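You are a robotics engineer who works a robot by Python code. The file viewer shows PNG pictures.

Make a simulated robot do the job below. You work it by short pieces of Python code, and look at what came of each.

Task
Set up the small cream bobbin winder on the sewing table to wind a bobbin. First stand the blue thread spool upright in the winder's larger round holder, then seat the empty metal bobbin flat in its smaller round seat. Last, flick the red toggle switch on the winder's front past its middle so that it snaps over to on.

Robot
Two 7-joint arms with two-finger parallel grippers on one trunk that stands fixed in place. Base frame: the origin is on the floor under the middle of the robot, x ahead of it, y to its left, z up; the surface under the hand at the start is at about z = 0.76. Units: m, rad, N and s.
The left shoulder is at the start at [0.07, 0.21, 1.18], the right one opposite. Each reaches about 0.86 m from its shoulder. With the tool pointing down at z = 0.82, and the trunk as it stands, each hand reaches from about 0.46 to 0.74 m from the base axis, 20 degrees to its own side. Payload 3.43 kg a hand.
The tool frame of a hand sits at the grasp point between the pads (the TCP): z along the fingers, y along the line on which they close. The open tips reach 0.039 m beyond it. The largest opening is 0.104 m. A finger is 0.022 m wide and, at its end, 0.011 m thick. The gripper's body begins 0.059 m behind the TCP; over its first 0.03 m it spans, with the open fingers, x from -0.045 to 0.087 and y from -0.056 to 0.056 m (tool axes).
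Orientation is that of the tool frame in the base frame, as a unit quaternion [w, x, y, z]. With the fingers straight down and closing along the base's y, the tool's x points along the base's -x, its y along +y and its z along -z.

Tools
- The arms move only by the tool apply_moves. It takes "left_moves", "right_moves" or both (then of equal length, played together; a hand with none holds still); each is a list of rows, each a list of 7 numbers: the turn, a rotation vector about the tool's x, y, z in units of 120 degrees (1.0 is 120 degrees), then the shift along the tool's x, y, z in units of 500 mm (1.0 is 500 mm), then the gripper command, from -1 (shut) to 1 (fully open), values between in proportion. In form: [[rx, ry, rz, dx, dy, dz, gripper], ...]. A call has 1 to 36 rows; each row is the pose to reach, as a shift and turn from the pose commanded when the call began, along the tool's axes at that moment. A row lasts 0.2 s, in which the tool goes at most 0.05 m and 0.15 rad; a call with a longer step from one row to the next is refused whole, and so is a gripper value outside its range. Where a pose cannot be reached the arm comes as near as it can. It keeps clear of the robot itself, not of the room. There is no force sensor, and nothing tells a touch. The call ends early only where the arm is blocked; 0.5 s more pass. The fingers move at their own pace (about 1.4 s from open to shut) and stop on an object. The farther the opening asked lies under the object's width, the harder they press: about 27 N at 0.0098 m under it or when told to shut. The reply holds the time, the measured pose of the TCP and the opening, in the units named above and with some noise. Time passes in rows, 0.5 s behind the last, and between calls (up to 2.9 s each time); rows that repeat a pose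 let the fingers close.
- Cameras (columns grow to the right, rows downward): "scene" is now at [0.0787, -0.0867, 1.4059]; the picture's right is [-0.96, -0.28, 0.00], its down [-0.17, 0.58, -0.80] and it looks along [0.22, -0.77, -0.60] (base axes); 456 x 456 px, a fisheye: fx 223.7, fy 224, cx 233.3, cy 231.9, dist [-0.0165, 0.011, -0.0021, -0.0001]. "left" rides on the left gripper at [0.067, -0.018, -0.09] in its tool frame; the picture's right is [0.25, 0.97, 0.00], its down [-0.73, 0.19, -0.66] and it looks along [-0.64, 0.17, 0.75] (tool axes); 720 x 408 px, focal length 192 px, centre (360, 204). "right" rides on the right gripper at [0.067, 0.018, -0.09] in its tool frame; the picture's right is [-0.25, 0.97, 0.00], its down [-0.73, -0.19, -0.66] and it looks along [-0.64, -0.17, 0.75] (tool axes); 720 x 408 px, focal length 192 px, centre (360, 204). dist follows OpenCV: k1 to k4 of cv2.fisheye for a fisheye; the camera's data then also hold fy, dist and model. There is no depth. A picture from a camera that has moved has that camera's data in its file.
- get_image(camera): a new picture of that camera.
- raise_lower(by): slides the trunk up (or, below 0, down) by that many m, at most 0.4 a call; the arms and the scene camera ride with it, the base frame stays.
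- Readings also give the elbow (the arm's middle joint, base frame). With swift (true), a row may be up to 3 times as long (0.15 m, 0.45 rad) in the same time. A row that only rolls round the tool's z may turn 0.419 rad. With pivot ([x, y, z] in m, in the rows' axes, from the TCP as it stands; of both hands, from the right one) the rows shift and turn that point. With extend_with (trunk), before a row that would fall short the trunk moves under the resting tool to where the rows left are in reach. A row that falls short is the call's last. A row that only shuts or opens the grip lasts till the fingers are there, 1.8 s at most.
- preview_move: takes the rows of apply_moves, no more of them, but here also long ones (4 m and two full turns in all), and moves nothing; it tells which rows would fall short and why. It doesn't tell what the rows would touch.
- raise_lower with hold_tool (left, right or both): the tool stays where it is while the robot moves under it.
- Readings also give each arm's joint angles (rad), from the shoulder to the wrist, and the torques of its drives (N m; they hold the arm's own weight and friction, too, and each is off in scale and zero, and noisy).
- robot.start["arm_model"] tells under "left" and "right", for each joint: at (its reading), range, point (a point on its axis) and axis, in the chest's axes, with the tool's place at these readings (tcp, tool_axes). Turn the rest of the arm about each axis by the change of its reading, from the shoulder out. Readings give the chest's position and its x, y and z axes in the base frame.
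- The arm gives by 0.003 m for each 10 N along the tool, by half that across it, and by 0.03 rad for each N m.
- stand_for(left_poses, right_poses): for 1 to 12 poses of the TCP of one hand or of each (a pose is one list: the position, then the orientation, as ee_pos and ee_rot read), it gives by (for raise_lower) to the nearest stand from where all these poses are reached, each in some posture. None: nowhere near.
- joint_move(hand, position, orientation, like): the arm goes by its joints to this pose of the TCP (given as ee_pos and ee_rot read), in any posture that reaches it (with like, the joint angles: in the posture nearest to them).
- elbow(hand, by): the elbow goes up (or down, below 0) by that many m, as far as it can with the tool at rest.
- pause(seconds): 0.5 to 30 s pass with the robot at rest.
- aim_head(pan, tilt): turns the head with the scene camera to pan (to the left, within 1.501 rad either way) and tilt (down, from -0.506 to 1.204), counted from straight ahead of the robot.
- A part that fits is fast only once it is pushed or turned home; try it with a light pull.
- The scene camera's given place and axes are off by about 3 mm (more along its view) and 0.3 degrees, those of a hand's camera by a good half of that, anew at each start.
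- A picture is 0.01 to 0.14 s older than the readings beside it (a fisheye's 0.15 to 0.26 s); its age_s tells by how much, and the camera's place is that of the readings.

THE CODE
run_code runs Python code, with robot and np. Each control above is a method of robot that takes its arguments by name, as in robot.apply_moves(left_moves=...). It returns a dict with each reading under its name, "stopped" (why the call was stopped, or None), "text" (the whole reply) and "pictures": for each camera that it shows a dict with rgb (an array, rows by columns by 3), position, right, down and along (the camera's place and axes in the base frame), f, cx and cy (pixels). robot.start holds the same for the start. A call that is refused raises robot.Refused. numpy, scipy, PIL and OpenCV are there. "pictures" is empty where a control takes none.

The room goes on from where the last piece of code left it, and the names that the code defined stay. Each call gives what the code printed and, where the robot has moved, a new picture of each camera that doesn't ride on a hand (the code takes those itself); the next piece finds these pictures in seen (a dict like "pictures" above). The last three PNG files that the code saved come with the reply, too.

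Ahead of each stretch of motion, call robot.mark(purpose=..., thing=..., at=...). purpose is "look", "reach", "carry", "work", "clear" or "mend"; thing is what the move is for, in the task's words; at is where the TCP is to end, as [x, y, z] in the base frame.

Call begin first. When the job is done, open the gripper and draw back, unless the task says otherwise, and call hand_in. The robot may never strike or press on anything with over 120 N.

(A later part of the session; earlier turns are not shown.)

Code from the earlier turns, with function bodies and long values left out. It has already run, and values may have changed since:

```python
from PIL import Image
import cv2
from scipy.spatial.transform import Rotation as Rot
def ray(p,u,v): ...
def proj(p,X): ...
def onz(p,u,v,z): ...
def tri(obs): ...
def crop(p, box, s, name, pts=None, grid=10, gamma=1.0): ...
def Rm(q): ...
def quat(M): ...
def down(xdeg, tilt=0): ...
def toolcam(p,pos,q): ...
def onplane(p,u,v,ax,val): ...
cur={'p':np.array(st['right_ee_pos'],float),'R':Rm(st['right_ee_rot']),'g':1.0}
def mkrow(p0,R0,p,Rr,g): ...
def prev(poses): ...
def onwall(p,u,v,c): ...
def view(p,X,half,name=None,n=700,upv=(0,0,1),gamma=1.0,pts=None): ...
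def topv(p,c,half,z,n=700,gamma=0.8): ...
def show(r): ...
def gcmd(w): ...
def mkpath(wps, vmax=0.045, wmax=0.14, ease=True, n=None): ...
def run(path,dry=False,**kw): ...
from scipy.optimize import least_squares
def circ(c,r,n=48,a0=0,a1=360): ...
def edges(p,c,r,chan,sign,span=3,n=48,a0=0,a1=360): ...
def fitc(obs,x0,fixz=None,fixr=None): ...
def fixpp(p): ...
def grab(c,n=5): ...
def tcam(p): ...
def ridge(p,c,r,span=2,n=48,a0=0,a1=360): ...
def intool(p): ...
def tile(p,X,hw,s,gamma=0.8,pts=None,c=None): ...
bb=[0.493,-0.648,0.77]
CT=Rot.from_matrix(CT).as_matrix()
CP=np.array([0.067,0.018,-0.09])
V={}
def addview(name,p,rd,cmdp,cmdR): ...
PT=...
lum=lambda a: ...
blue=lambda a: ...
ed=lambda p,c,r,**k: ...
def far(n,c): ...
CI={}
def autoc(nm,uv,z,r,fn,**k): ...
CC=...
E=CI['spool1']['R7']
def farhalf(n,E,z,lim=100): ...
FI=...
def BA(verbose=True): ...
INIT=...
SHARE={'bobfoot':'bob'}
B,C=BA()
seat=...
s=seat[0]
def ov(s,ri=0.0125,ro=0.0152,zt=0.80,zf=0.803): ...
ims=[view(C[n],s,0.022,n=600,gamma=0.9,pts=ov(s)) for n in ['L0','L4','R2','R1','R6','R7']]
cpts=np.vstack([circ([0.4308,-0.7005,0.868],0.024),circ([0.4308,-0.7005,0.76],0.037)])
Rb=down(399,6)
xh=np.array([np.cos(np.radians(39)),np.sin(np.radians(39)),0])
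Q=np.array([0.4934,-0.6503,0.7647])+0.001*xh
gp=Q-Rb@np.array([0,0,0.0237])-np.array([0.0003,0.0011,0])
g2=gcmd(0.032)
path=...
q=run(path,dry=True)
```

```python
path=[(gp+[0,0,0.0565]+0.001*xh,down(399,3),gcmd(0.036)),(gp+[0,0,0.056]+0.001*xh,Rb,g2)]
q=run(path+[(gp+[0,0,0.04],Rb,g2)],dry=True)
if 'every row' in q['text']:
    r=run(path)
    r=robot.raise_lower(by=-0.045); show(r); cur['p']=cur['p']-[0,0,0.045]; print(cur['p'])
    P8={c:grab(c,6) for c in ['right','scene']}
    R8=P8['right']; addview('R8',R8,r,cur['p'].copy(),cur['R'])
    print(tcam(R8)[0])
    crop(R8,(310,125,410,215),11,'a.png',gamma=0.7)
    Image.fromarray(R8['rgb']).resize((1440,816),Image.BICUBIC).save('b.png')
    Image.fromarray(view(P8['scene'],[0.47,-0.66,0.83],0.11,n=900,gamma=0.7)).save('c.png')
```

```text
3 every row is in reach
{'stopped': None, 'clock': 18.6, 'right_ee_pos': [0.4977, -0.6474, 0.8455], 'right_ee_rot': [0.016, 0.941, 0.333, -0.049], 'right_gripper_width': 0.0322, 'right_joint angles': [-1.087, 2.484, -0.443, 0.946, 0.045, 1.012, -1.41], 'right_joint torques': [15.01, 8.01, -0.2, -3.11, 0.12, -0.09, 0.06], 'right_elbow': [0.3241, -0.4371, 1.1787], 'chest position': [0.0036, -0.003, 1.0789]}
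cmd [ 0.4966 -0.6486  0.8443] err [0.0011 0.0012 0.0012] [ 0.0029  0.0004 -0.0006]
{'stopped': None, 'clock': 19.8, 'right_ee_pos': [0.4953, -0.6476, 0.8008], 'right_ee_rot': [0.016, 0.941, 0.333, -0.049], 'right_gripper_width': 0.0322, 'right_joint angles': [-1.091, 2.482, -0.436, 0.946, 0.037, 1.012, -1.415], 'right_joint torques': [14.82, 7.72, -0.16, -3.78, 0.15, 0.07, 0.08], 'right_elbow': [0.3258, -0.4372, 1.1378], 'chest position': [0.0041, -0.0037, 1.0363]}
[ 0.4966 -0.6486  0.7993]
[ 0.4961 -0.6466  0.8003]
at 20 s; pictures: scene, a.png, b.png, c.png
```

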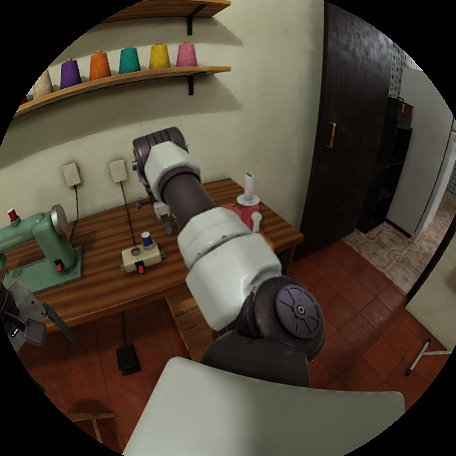

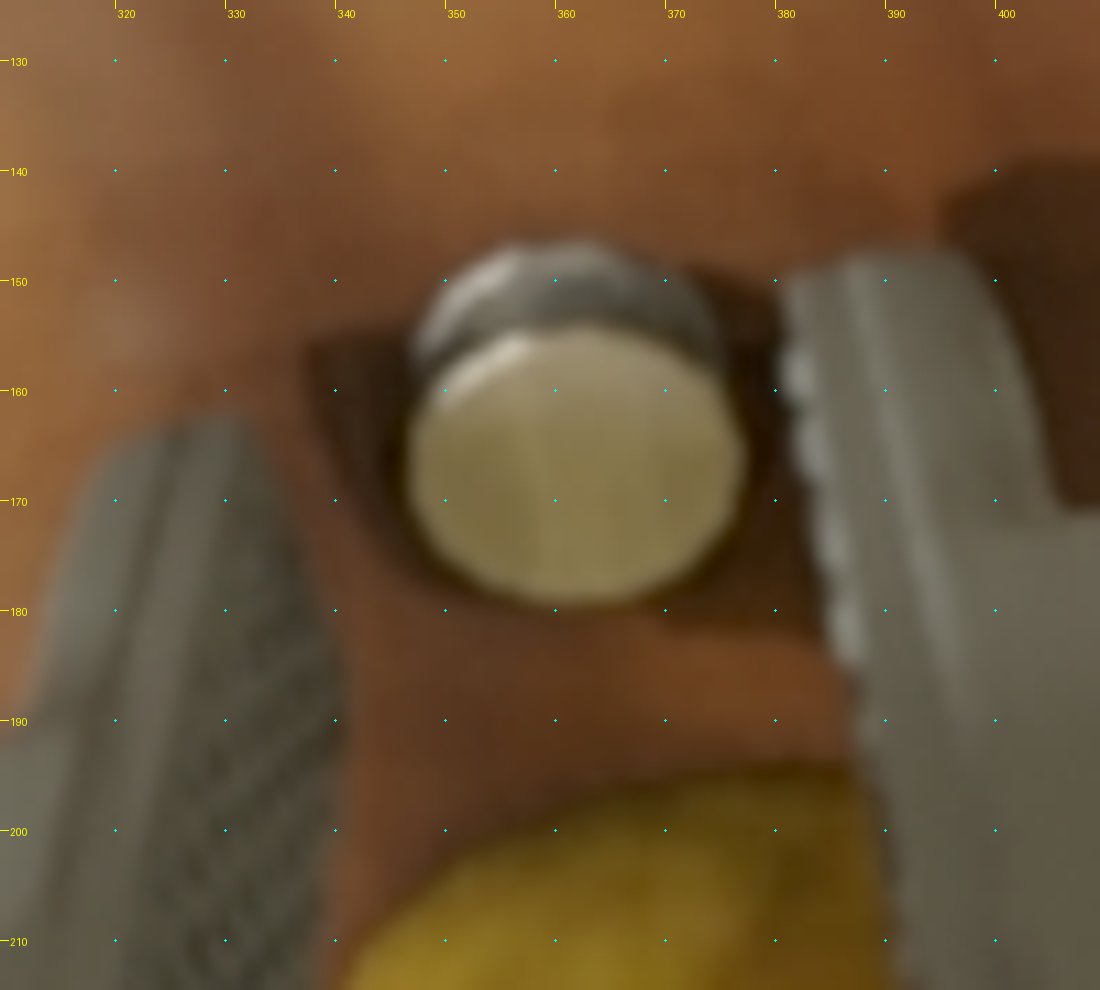

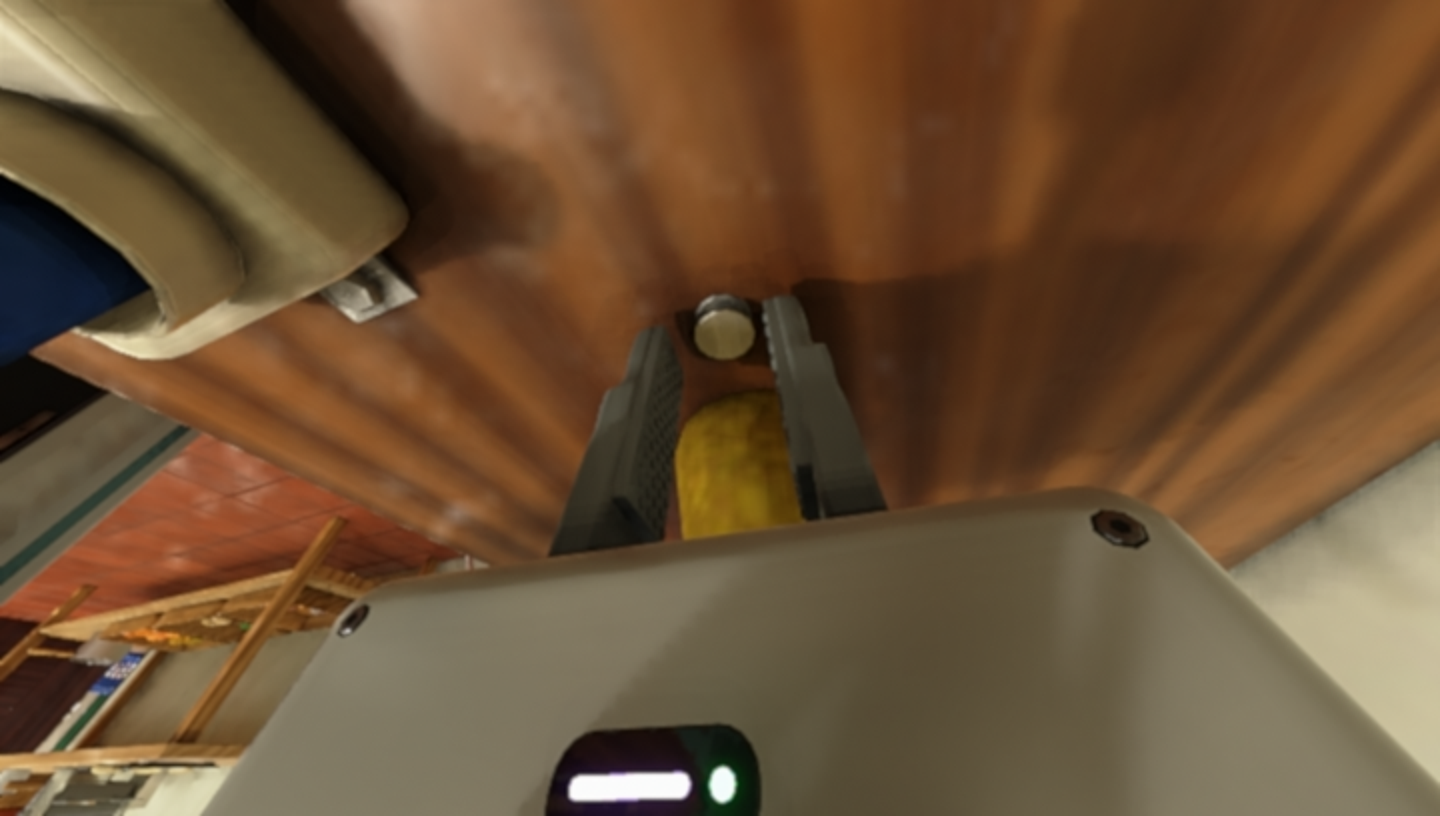

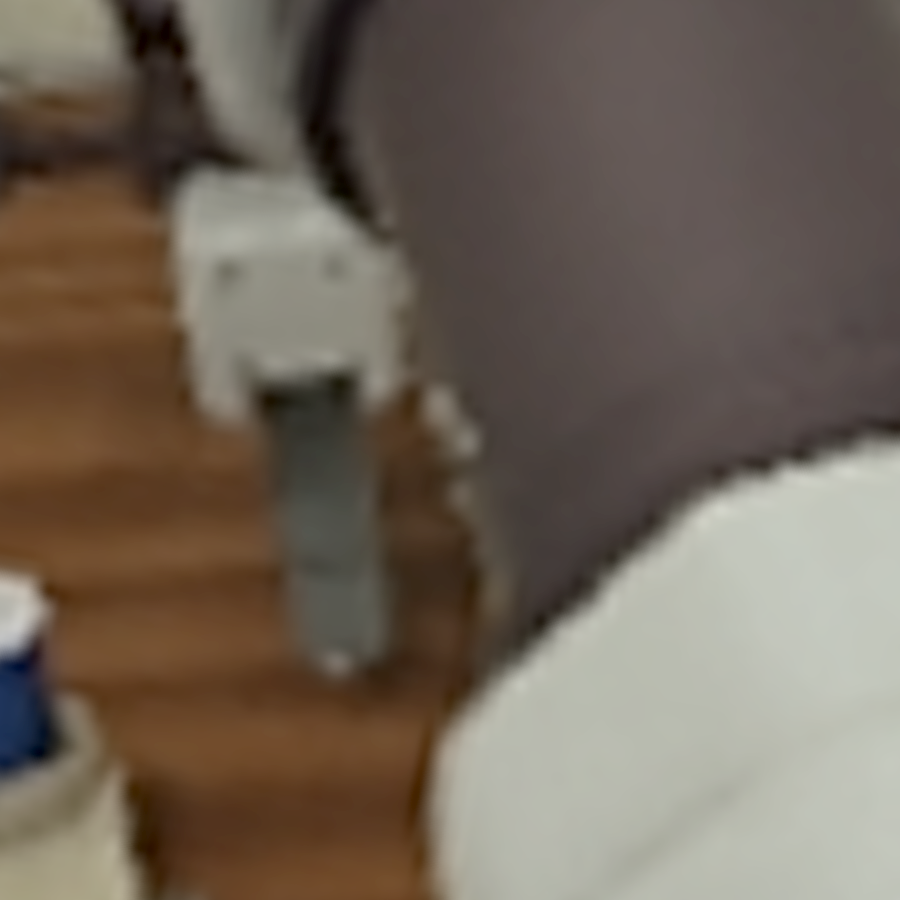

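```python
a=far('R8',bb)
CI['bob']['R8']=autoc('R8',(362,167),0.7696,0.0104,ed,a0=a-95,a1=a+95,n=20,span=2)
CI['bobfoot']['R8']=np.array([(347.3,156),(351,150.3),(356,147),(362,146.3),(368,148.3),(373.5,152.5)])
PT['tabF']['R8']=(178.5,161.3);PT['tabB']['R8']=(209,147.7)
t1=tile(R8,None,30,10,c=(188,145),pts=[PT['tabF']['R8'],PT['tabB']['R8']]);t2=tile(R8,None,25,12,c=(362,163),pts=np.vstack([CI['bob']['R8'],CI['bobfoot']['R8']]))
Image.fromarray(np.hstack([t1,t2])).save('a.png')
B,C=BA()
c=C['R8']; print('tcp',c['tcp'],'cmd',cur['p'])
print('bobbin in tool',c['M'].T@(B['bob'][:3]-c['tcp']))
print('needed shift',np.r_[B['bob'][:2],B['bob'][2]-0.005]+0.001*xh-(c['tcp']+c['M']@[0,0,0.0237]))
```

```text
mR [-0.0004 -0.0008  0.0014  0.001   0.0029 -0.    ] +- [0.0004 0.0003 0.0008 0.0016]
mL [ 0.0006  0.0008 -0.0007  0.0012  0.0001  0.0002] +- [0.0013 0.0015 0.0014 0.0021]
mS [-0.0007  0.0004 -0.0011  0.0045  0.0017 -0.0032] +- [0.0026 0.0027 0.0028 0.0037]
eR0 [-0.      0.     -0.0004  0.0006  0.0002 -0.0003] +- [0.0005 0.0005 0.0006 0.0015]
eR1 [-0.0004 -0.0003  0.0001 -0.0009  0.0008  0.0001] +- [0.0005 0.0005 0.0005 0.0015]
eR2 [-0.     -0.0002 -0.0001 -0.0002  0.0006  0.0006] +- [0.0004 0.0004 0.0004 0.0016]
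eR3 [-0.      0.0005  0.0002  0.0002 -0.0007  0.0006] +- [0.0004 0.0004 0.0004 0.0019]
eR4 [-0.0001 -0.0005 -0.0001 -0.0007  0.0001  0.0003] +- [0.0004 0.0004 0.0006 0.002 ]
eR5 [ 0.     -0.      0.0001 -0.      0.0001  0.0001] +- [0.0004 0.0004 0.0006 0.002 ]
eR6 [-0.0004 -0.0002  0.0001 -0.0002 -0.0001  0.0001] +- [0.0004 0.0004 0.0005 0.0019]
eR7 [ 0.0005  0.0001  0.     -0.0004  0.0002 -0.001 ] +- [0.0004 0.0004 0.0004 0.0019]
eR8 [ 0.0003  0.0005  0.0002  0.0005 -0.0001 -0.0007] +- [0.0004 0.0004 0.0004 0.0019]
tabF [ 0.4397 -0.5287  0.7608] +- [0.0003 0.0003 0.0009]
tabB [ 0.4613 -0.5501  0.7616] +- [0.0003 0.0003 0.001 ]
bolt [ 0.4578 -0.5328  0.766 ] +- [0.0004 0.0004 0.001 ]
pb1 [ 0.3587 -0.8129  0.7848] +- [0.0009 0.0019 0.0018]
pb2 [ 0.3057 -0.8676  0.7836] +- [0.0007 0.0023 0.0018]
conetop [ 0.4306 -0.7006  0.8813] +- [0.0014 0.001  0.0014]
holder [ 0.4907 -0.5159  0.8148  0.019 ] +- [0.0004 0.0004 0.0009 0.0001]
spool0 [ 0.3472 -0.6456  0.8091  0.0137] +- [0.0005 0.0005 0.0013 0.0002]
spool1 [ 0.492  -0.5164  0.8483  0.0136] +- [0.0004 0.0006 0.001  0.0002]
bob [ 0.4933 -0.6504  0.7696  0.0104] +- [0.0003 0.0003 0.0009 0.0001]
bobfoot [0.7594] +- [0.0009]
padw [0.0106] +- [0.0002]
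bias [0.2879] +- [0.116]
z26 [0.0248] +- [0.0011]
zopen [0.0386] +- [0.0006]
z60 [0.031] +- [0.001]
z41 [0.0274] +- [0.001]
cost 138.71508747617622 595
{'holderL4': 4.2, 'spool1R6': 3.2, 'bobfootR3': 3.0}
tcp [ 0.4963 -0.6471  0.8003] cmd [ 0.4966 -0.6486  0.7993]
bobbin in tool [-0.0013  0.0008  0.031 ]
needed shift [-0.0003 -0.0012 -0.0121]
at 20 s; pictures: t.png, a.png
```

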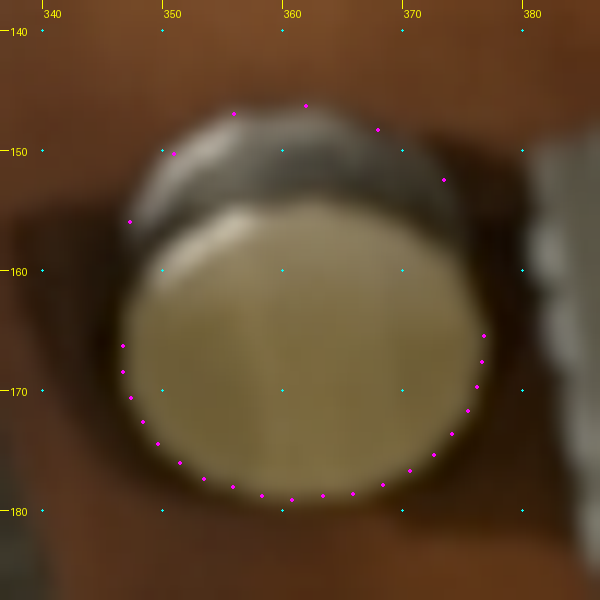

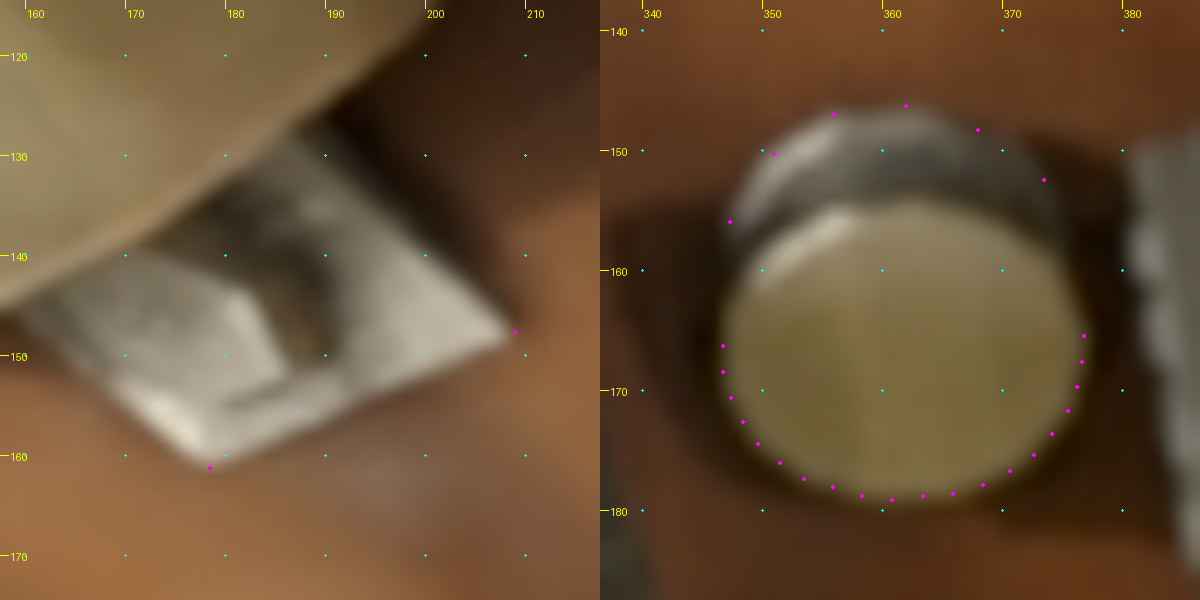

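```python
gp=cur['p']+[-0.0003,-0.0012,-0.0121]
robot.mark(purpose='reach',thing='empty metal bobbin',at=[float(v) for v in gp])
gB=gcmd(0.0135)
path=[(gp+[0,0,0.004],Rb,g2),(gp,Rb,g2),(gp,Rb,gB)]
q=run(path,dry=True)
if 'every row' in q['text']:
    r=run(path)
    P9={c:grab(c,6) for c in ['right']}
    R9=P9['right']; addview('R9',R9,r,cur['p'].copy(),cur['R'])
    print(tcam(R9)[0])
    crop(R9,(310,125,410,215),11,'a.png',gamma=0.7)
    Image.fromarray(R9['rgb']).resize((1440,816),Image.BICUBIC).save('b.png')
```

```text
3 every row is in reach
{'stopped': None, 'clock': 21.2, 'right_ee_pos': [0.4963, -0.6483, 0.7883], 'right_ee_rot': [0.019, 0.942, 0.333, -0.049], 'right_gripper_width': 0.0205, 'right_joint angles': [-1.115, 2.477, -0.426, 0.944, 0.038, 0.988, -1.41], 'right_joint torques': [15.2, 8.17, -0.34, -3.44, 0.07, 0.02, 0.05], 'right_elbow': [0.3274, -0.4385, 1.1308], 'chest position': [0.0043, -0.0039, 1.0363]}
cmd [ 0.4963 -0.6498  0.7872] err [0.     0.0015 0.0011] [-0.0027 -0.0017 -0.0009]
[ 0.4956 -0.6478  0.7881]
at 21 s; pictures: scene, a.png, b.png
```

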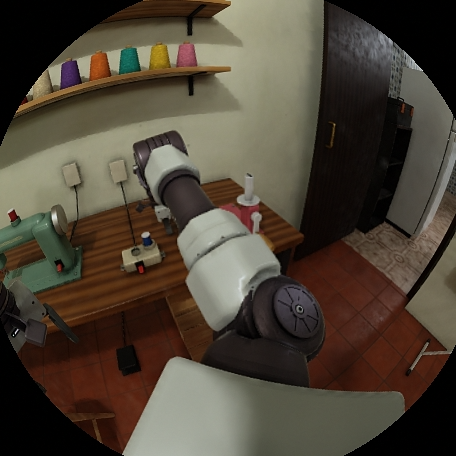

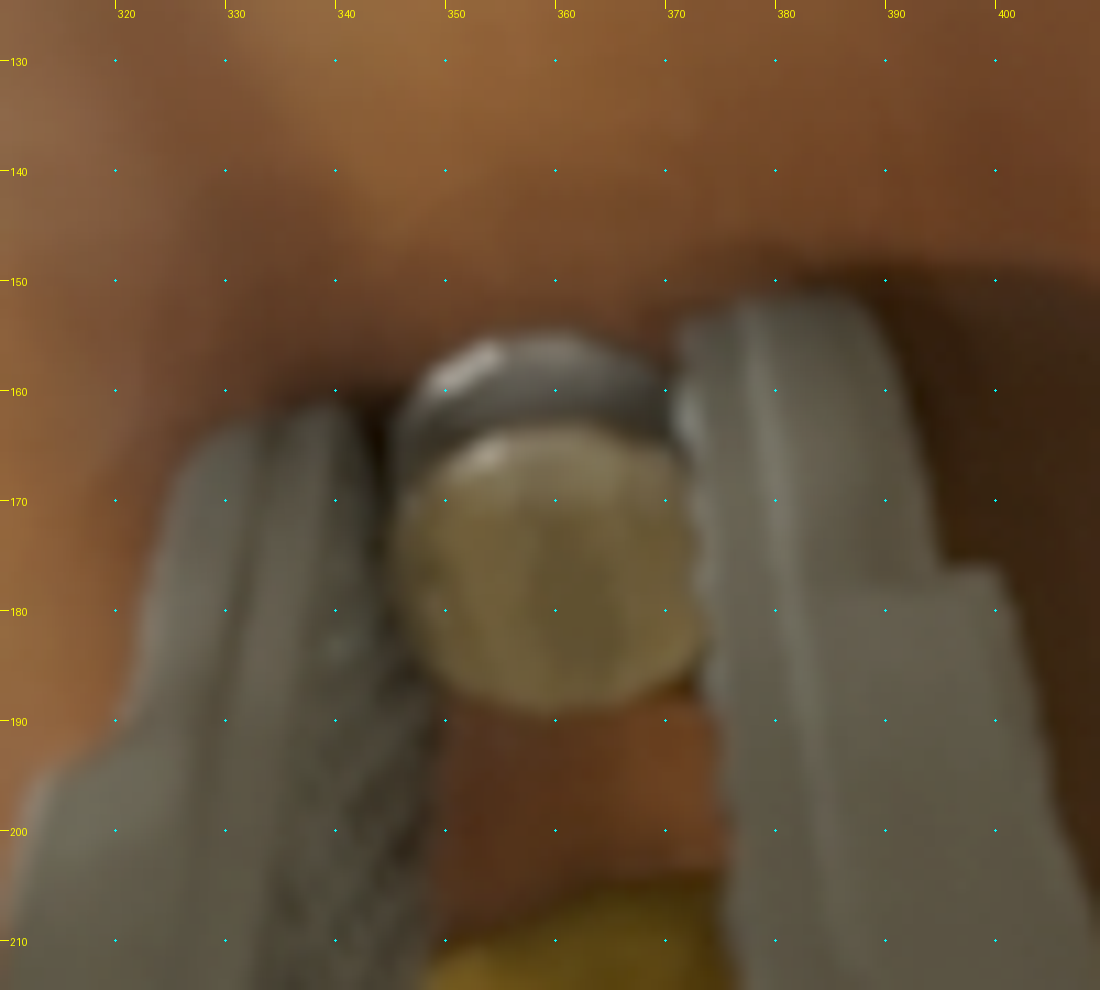

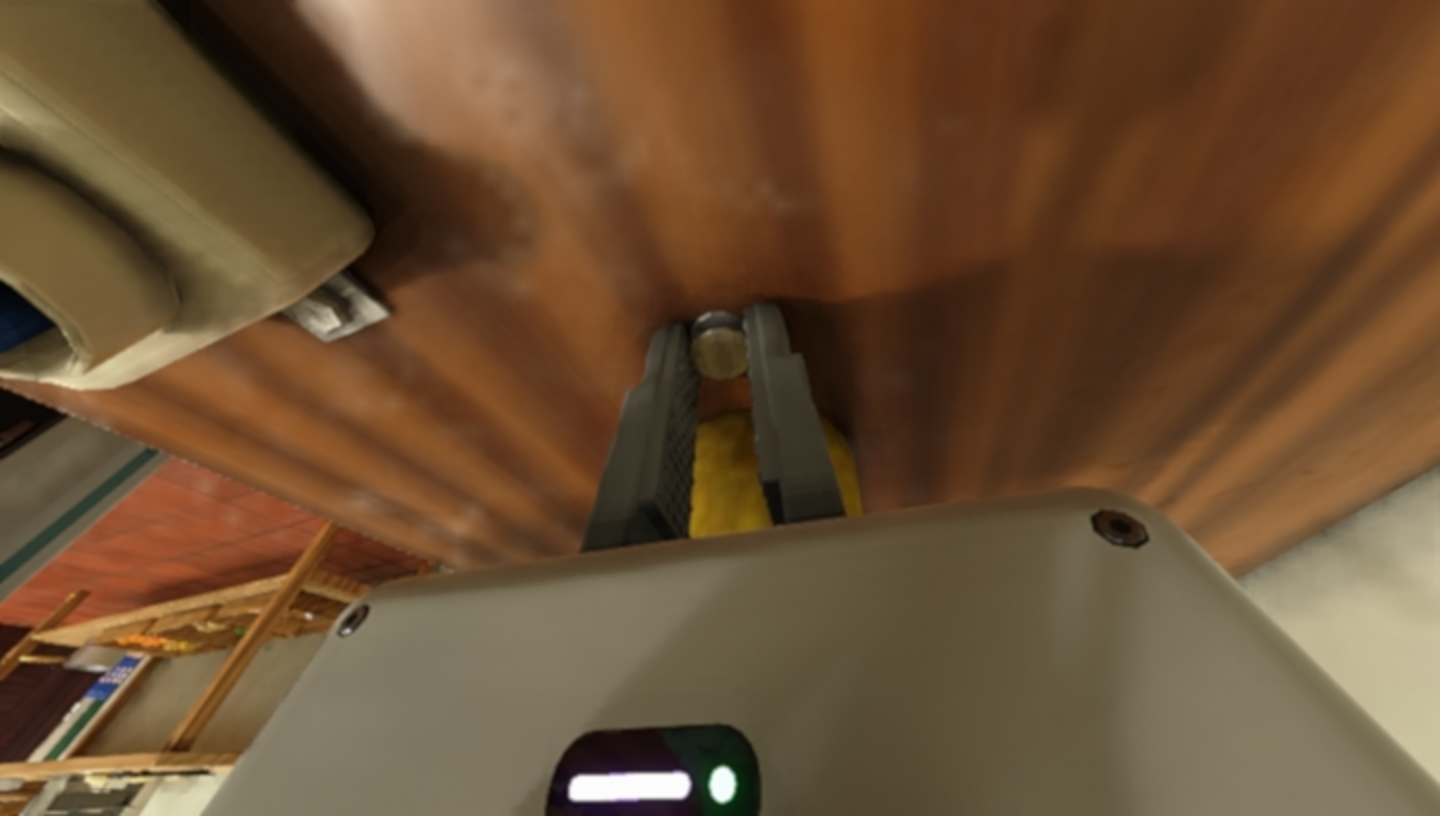

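```python
from scipy.spatial import ConvexHull
def redcont(p,c,hw=30):
    u,v=np.round(proj(p,c)[0]).astype(int); a=p['rgb'][v-hw:v+hw,u-hw:u+hw].astype(np.float32)
    a=cv2.resize(a,None,fx=8,fy=8,interpolation=cv2.INTER_CUBIC)
    r_=(a[...,0]+3)/(a[...,1]+3); m=((r_>2.15)&(a[...,0]>45)&(a[...,2]>0.62*a[...,1])).astype(np.uint8)
    cs,_=cv2.findContours(m,cv2.RETR_EXTERNAL,cv2.CHAIN_APPROX_NONE); c_=max(cs,key=cv2.contourArea); 
    c_=c_[:,0,:].astype(float); c_=c_[::max(1,len(c_)//40)]
    return (c_+0.5)/8-0.5+[u-hw,v-hw]
lv=[0.473,-0.437,0.775]
names=['R1','R2','R3','L0','L1','L4']
RC={n:redcont(C[n],lv) for n in names}
def boxpts(x):
    az,el=x[3],x[4]; d=np.array([np.cos(az)*np.cos(el),np.sin(az)*np.cos(el),np.sin(el)]); u=np.array([np.sin(az),-np.cos(az),0]); t=np.cross(u,d)
    return np.array([x[:3]+a*x[5]*d+b*x[6]/2*u+c*x[7]/2*t for a in (0,1) for b in (-1,1) for c in (-1,1)])
def rb(x):
    o=[]
    for n in names:
        H_=ConvexHull(proj(C[n],boxpts(x))); o.append((RC[n]@H_.equations[:,:2].T+H_.equations[:,2]).max(1))
    return np.concatenate(o)
s_=least_squares(rb,[0.482,-0.445,0.78,np.radians(135),-0.35,0.025,0.012,0.008],x_scale=[1e-3]*3+[.05,.05]+[1e-3]*3,loss='soft_l1',f_scale=0.4)
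lev=s_.x; print(lev,np.degrees(lev[3:5]),np.sqrt(np.mean(s_.fun**2))); print(boxpts(lev))
ts=[tile(C[n],lv,25,12,pts=np.vstack([RC[n],proj(C[n],boxpts(lev))])) for n in names]
Image.fromarray(np.vstack([np.hstack(ts[:3]),np.hstack(ts[3:])])).save('a.png')
```

```text
[ 0.4855 -0.4424  0.7794  2.329  -0.235   0.0252  0.0152  0.0017] [133.4427 -13.4639] 0.7832078807965336
[[ 0.4801 -0.4478  0.7786]
 [ 0.4798 -0.4475  0.7802]
 [ 0.4911 -0.4373  0.7786]
 [ 0.4909 -0.437   0.7802]
 [ 0.4632 -0.43    0.7727]
 [ 0.4629 -0.4297  0.7743]
 [ 0.4743 -0.4195  0.7727]
 [ 0.474  -0.4192  0.7743]]
at 21 s; pictures: t.png, a.png
```

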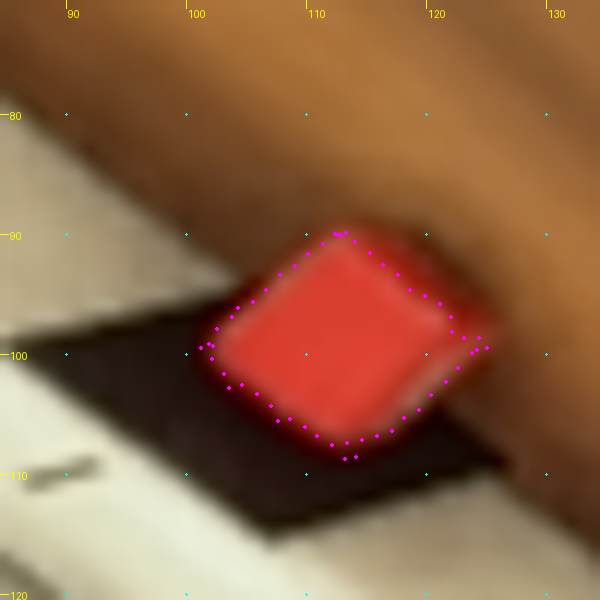

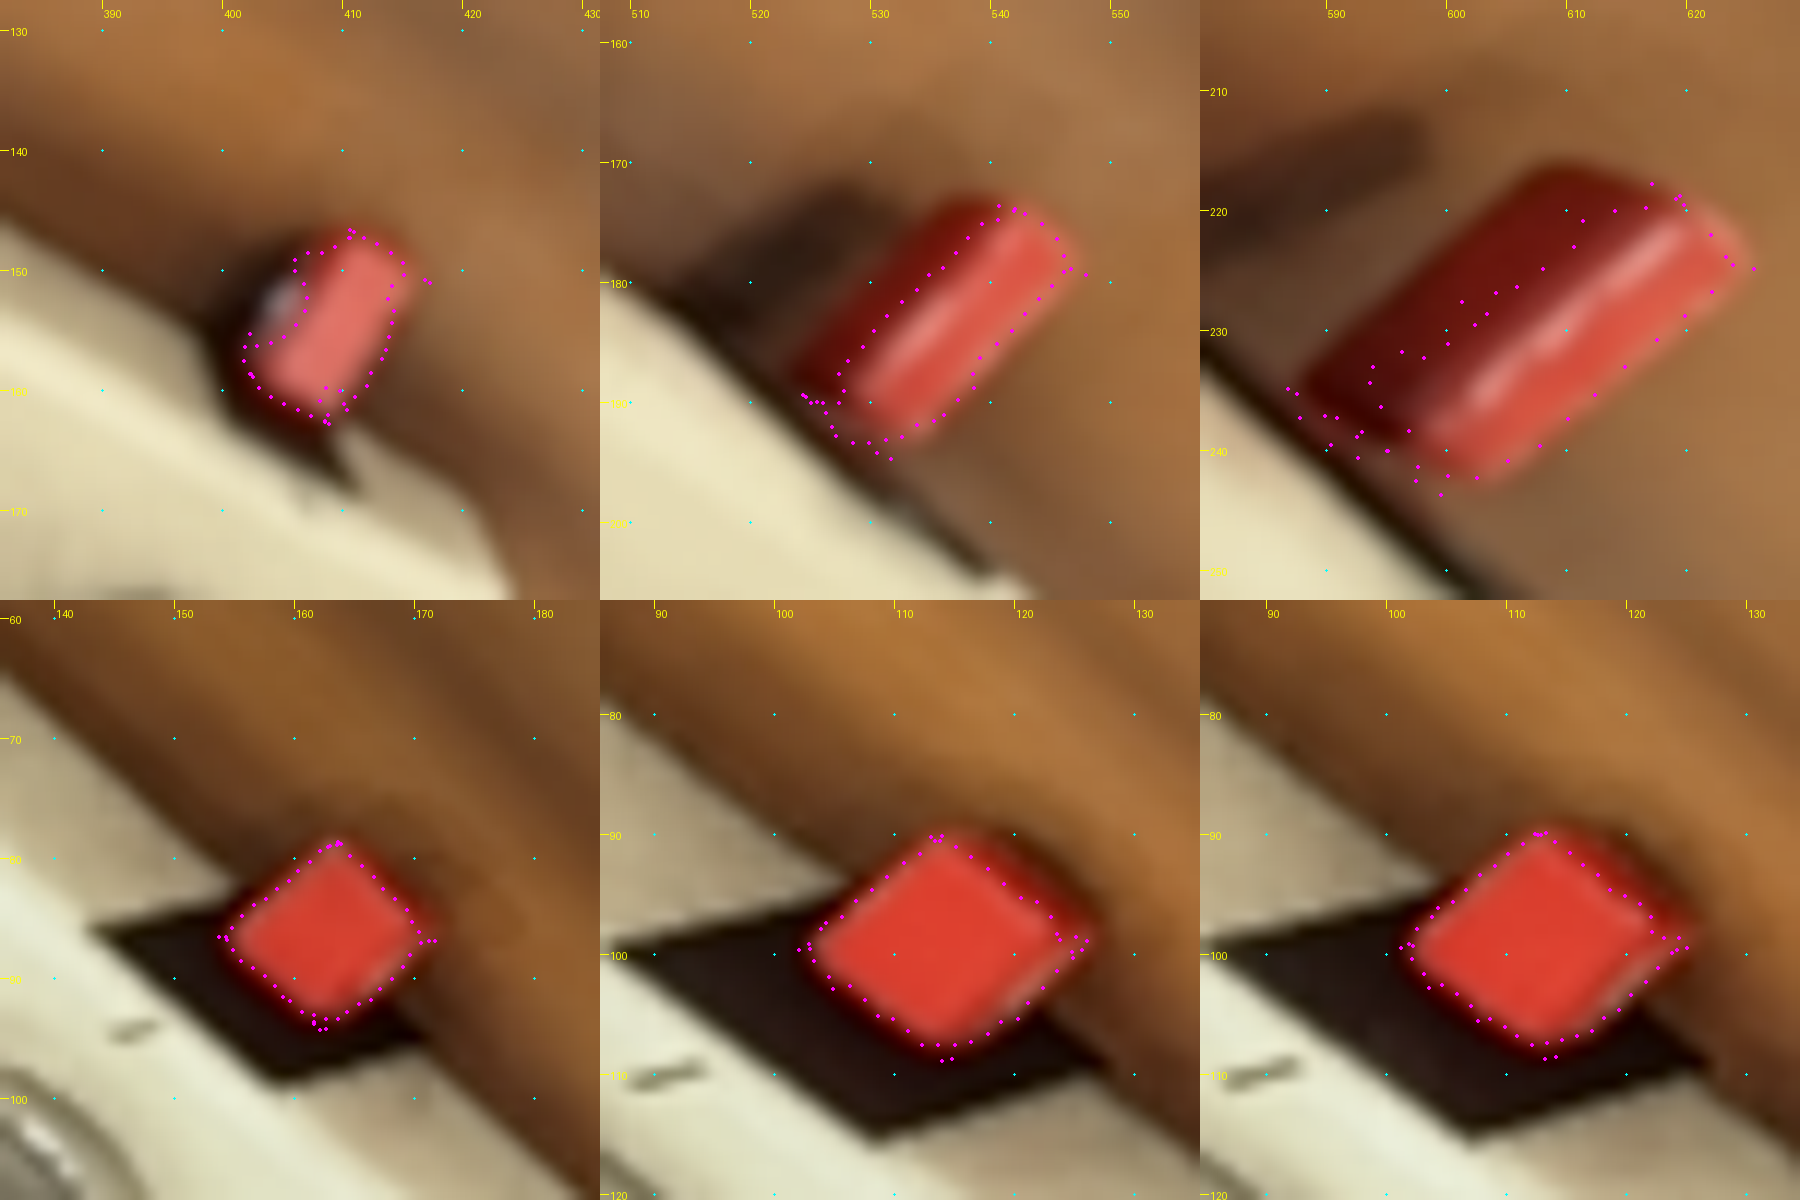

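```python
LO={'R3':{5:(620,220),7:(626.5,225),3:(603.5,244),1:(596.5,240),4:(608.5,215),0:(587,234.5)},
'R2':{5:(543,174),7:(548.2,178),3:(533.5,194.3),1:(527.5,190.5),4:(537.5,172.3),0:(522.7,187.5)},
'R1':{5:(410,145.8),7:(416.7,150),1:(402,159),3:(408.5,163)},
'L1':{5:(113.5,89.8),7:(123.8,98),1:(102.3,99.3),3:(114,108),4:(118,89.3),6:(127.5,98)},
'L0':{5:(163.3,78.5),7:(171,86.3),1:(154,86.5),3:(162.5,94)},
'R6':{5:(381.3,183.3),7:(375,189)}}
def rb(x):
    bp=boxpts(x); return np.concatenate([proj(C[n],bp[i])[0]-uv for n,o in LO.items() for i,uv in o.items()])
s_=least_squares(rb,[0.482,-0.445,0.78,np.radians(135),-0.35,0.025,0.012,0.008],x_scale=[1e-3]*3+[.05,.05]+[1e-3]*3,loss='soft_l1',f_scale=0.7)
lev=s_.x; print(lev,np.degrees(lev[3:5]),np.sqrt(np.mean(s_.fun**2))); print(boxpts(lev))
print('plate top -u',tri([(C['L1'],85.5,99.7),(C['L0'],142.5,85.8),(C['R1'],400.5,162)]))
print('plate top +u',tri([(C['L1'],108.3,116.2),(C['L0'],158.7,99.2),(C['R1'],412,169.3),(C['R2'],540,205),(C['R6'],357.5,190.5)]))
print('winder azimuth by tab',np.degrees(np.arctan2(*(B['tabF']-B['tabB'])[1::-1])))
ts=[tile(C[n],lv,25,12,pts=proj(C[n],boxpts(lev))) for n in ['R1','R2','R3','L0','L1','R6']]
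Image.fromarray(np.vstack([np.hstack(ts[:3]),np.hstack(ts[3:])])).save('a.png')
```

```text
[ 0.4852 -0.4417  0.778   2.3691 -0.2987  0.0245  0.0139  0.0077] [135.7381 -17.1162] 0.6126152759665839
[[ 0.4811 -0.4475  0.7743]
 [ 0.4795 -0.4459  0.7816]
 [ 0.4908 -0.4375  0.7743]
 [ 0.4892 -0.4359  0.7816]
 [ 0.4643 -0.4311  0.7671]
 [ 0.4627 -0.4295  0.7744]
 [ 0.474  -0.4211  0.7671]
 [ 0.4724 -0.4196  0.7744]]
plate top -u (array([ 0.477 , -0.4535,  0.796 ]), [0.0007, 0.0004, 0.0011])
plate top +u (array([ 0.4968, -0.4349,  0.7951]), [0.0007, 0.0008, 0.0002, 0.0002, 0.0004])
winder azimuth by tab 135.10286043432677
at 21 s; pictures: t.png, a.png
```

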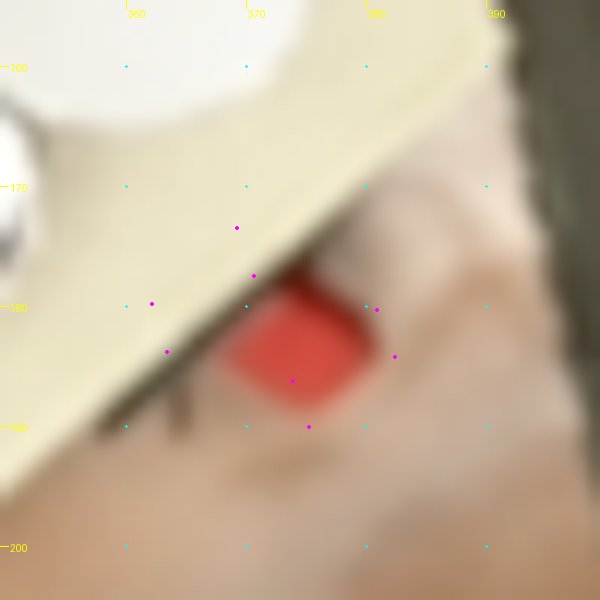

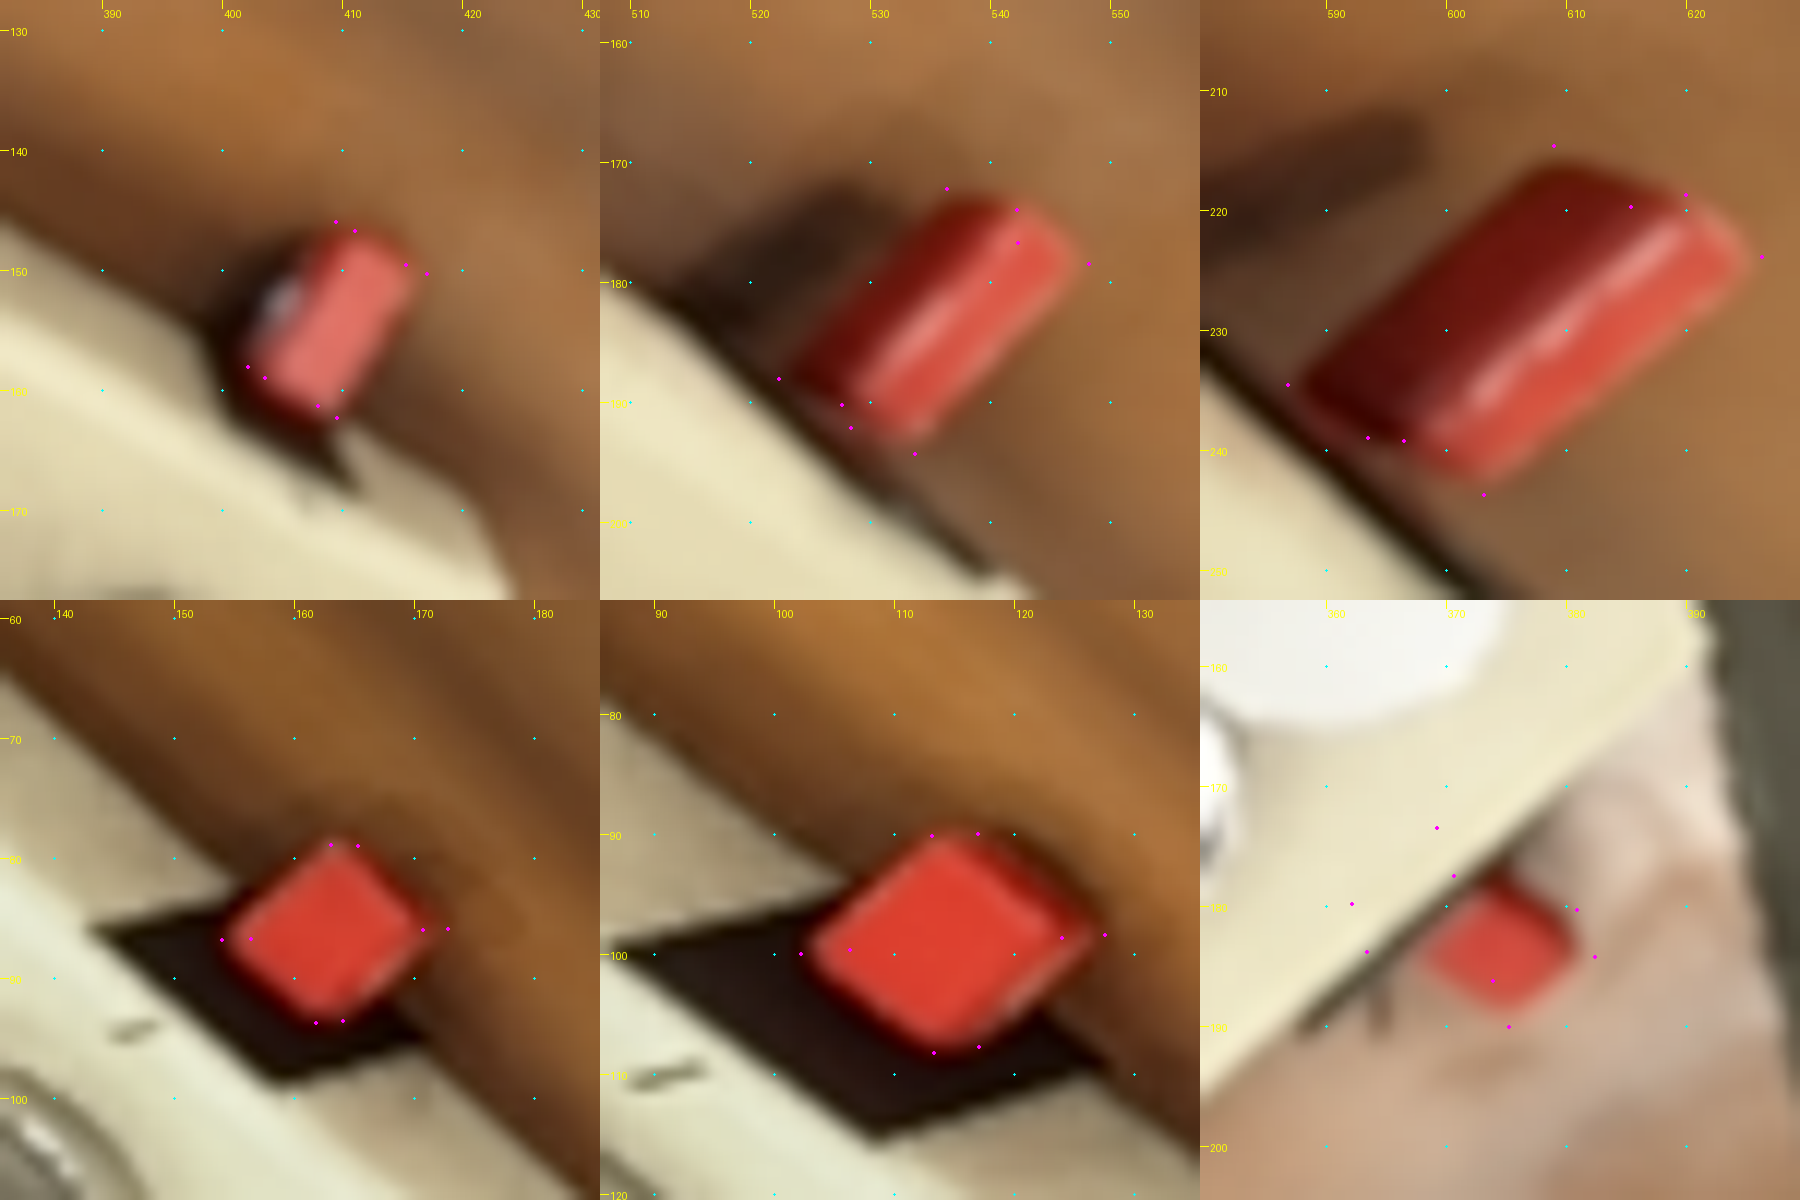

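```python
def camR(name):
    v=V[name]; m=B['mR']; q=dict(v['p']); M=v['R']; A=M@Rot.from_rotvec(m[3:]).as_matrix()@CT
    q['position']=v['pos']+M@(CP+m[:3]); q['right'],q['down'],q['along']=A.T; q['tcp']=v['pos']; q['M']=M; return q
c9=camR('R9')
E9=np.array([(344.8,177),(346.5,182),(350,186),(355,188.7),(360,189.3),(366,188.3),(370.5,186)])
x,e=fitc([(c9,E9)],B['bob'],fixz=0.7698); print(x,e)
bt=c9['M'].T@(x[:3]-c9['tcp']); print('bobbin top in tool',bt)
st_=np.array([0.5155,-0.4744,0.8275])
hov=st_-Rb@bt-np.array([-0.0005,0.001,0.0007]); print(hov)
robot.mark(purpose='carry',thing='empty metal bobbin',at=[float(hov[0]),float(hov[1]),0.833])
p0=cur['p'].copy()
wps=[(p0+[0.003,0.003,0.025],Rb,gB),(p0+[0.018,0.03,0.068],Rb,gB),(np.array([0.538,-0.555,0.882]),Rb,gB),(np.array([0.538,-0.505,0.882]),Rb,gB),(hov+[0.004,-0.003,0.018],Rb,gB),(hov,Rb,gB)]
path=mkpath(wps,vmax=0.032)
q=run(path,dry=True)
if 'every row' in q['text']:
    r=run(path)
    P10={c:grab(c,6) for c in ['right','left','scene']}
    R10=P10['right']; addview('R10',R10,r,cur['p'].copy(),cur['R'])
    print(tcam(R10)[0])
    crop(R10,(310,115,410,205),11,'a.png',gamma=0.8)
    Image.fromarray(R10['rgb']).resize((1440,816),Image.BICUBIC).save('b.png')
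    Image.fromarray(np.hstack([view(P10[c],[0.5155,-0.4744,0.815],0.04,n=800,gamma=0.8) for c in ['left','scene']])).save('c.png')
```

```text
[ 0.4934 -0.6507  0.7698  0.0102] 0.19031247032888304
bobbin top in tool [-0.0015 -0.0001  0.0183]
[ 0.5187 -0.4734  0.8449]
10 every row is in reach
{'stopped': None, 'clock': 23.9, 'right_ee_pos': [0.5166, -0.4711, 0.8468], 'right_ee_rot': [0.019, 0.942, 0.333, -0.049], 'right_gripper_width': 0.0205, 'right_joint angles': [-0.862, 2.477, 0.318, 1.388, -1.026, 0.641, -1.724], 'right_joint torques': [15.4, 8.05, 4.07, -2.29, 0.01, 0.0, 0.0], 'right_elbow': [0.3037, -0.4194, 1.1992], 'chest position': [0.0054, -0.0016, 1.0349]}
cmd [ 0.5187 -0.4734  0.8449] err [-0.0021  0.0023  0.0019] [-0.0027 -0.0017 -0.0009]
[ 0.5168 -0.4708  0.8466]
at 24 s; pictures: scene, a.png, b.png, c.png
```

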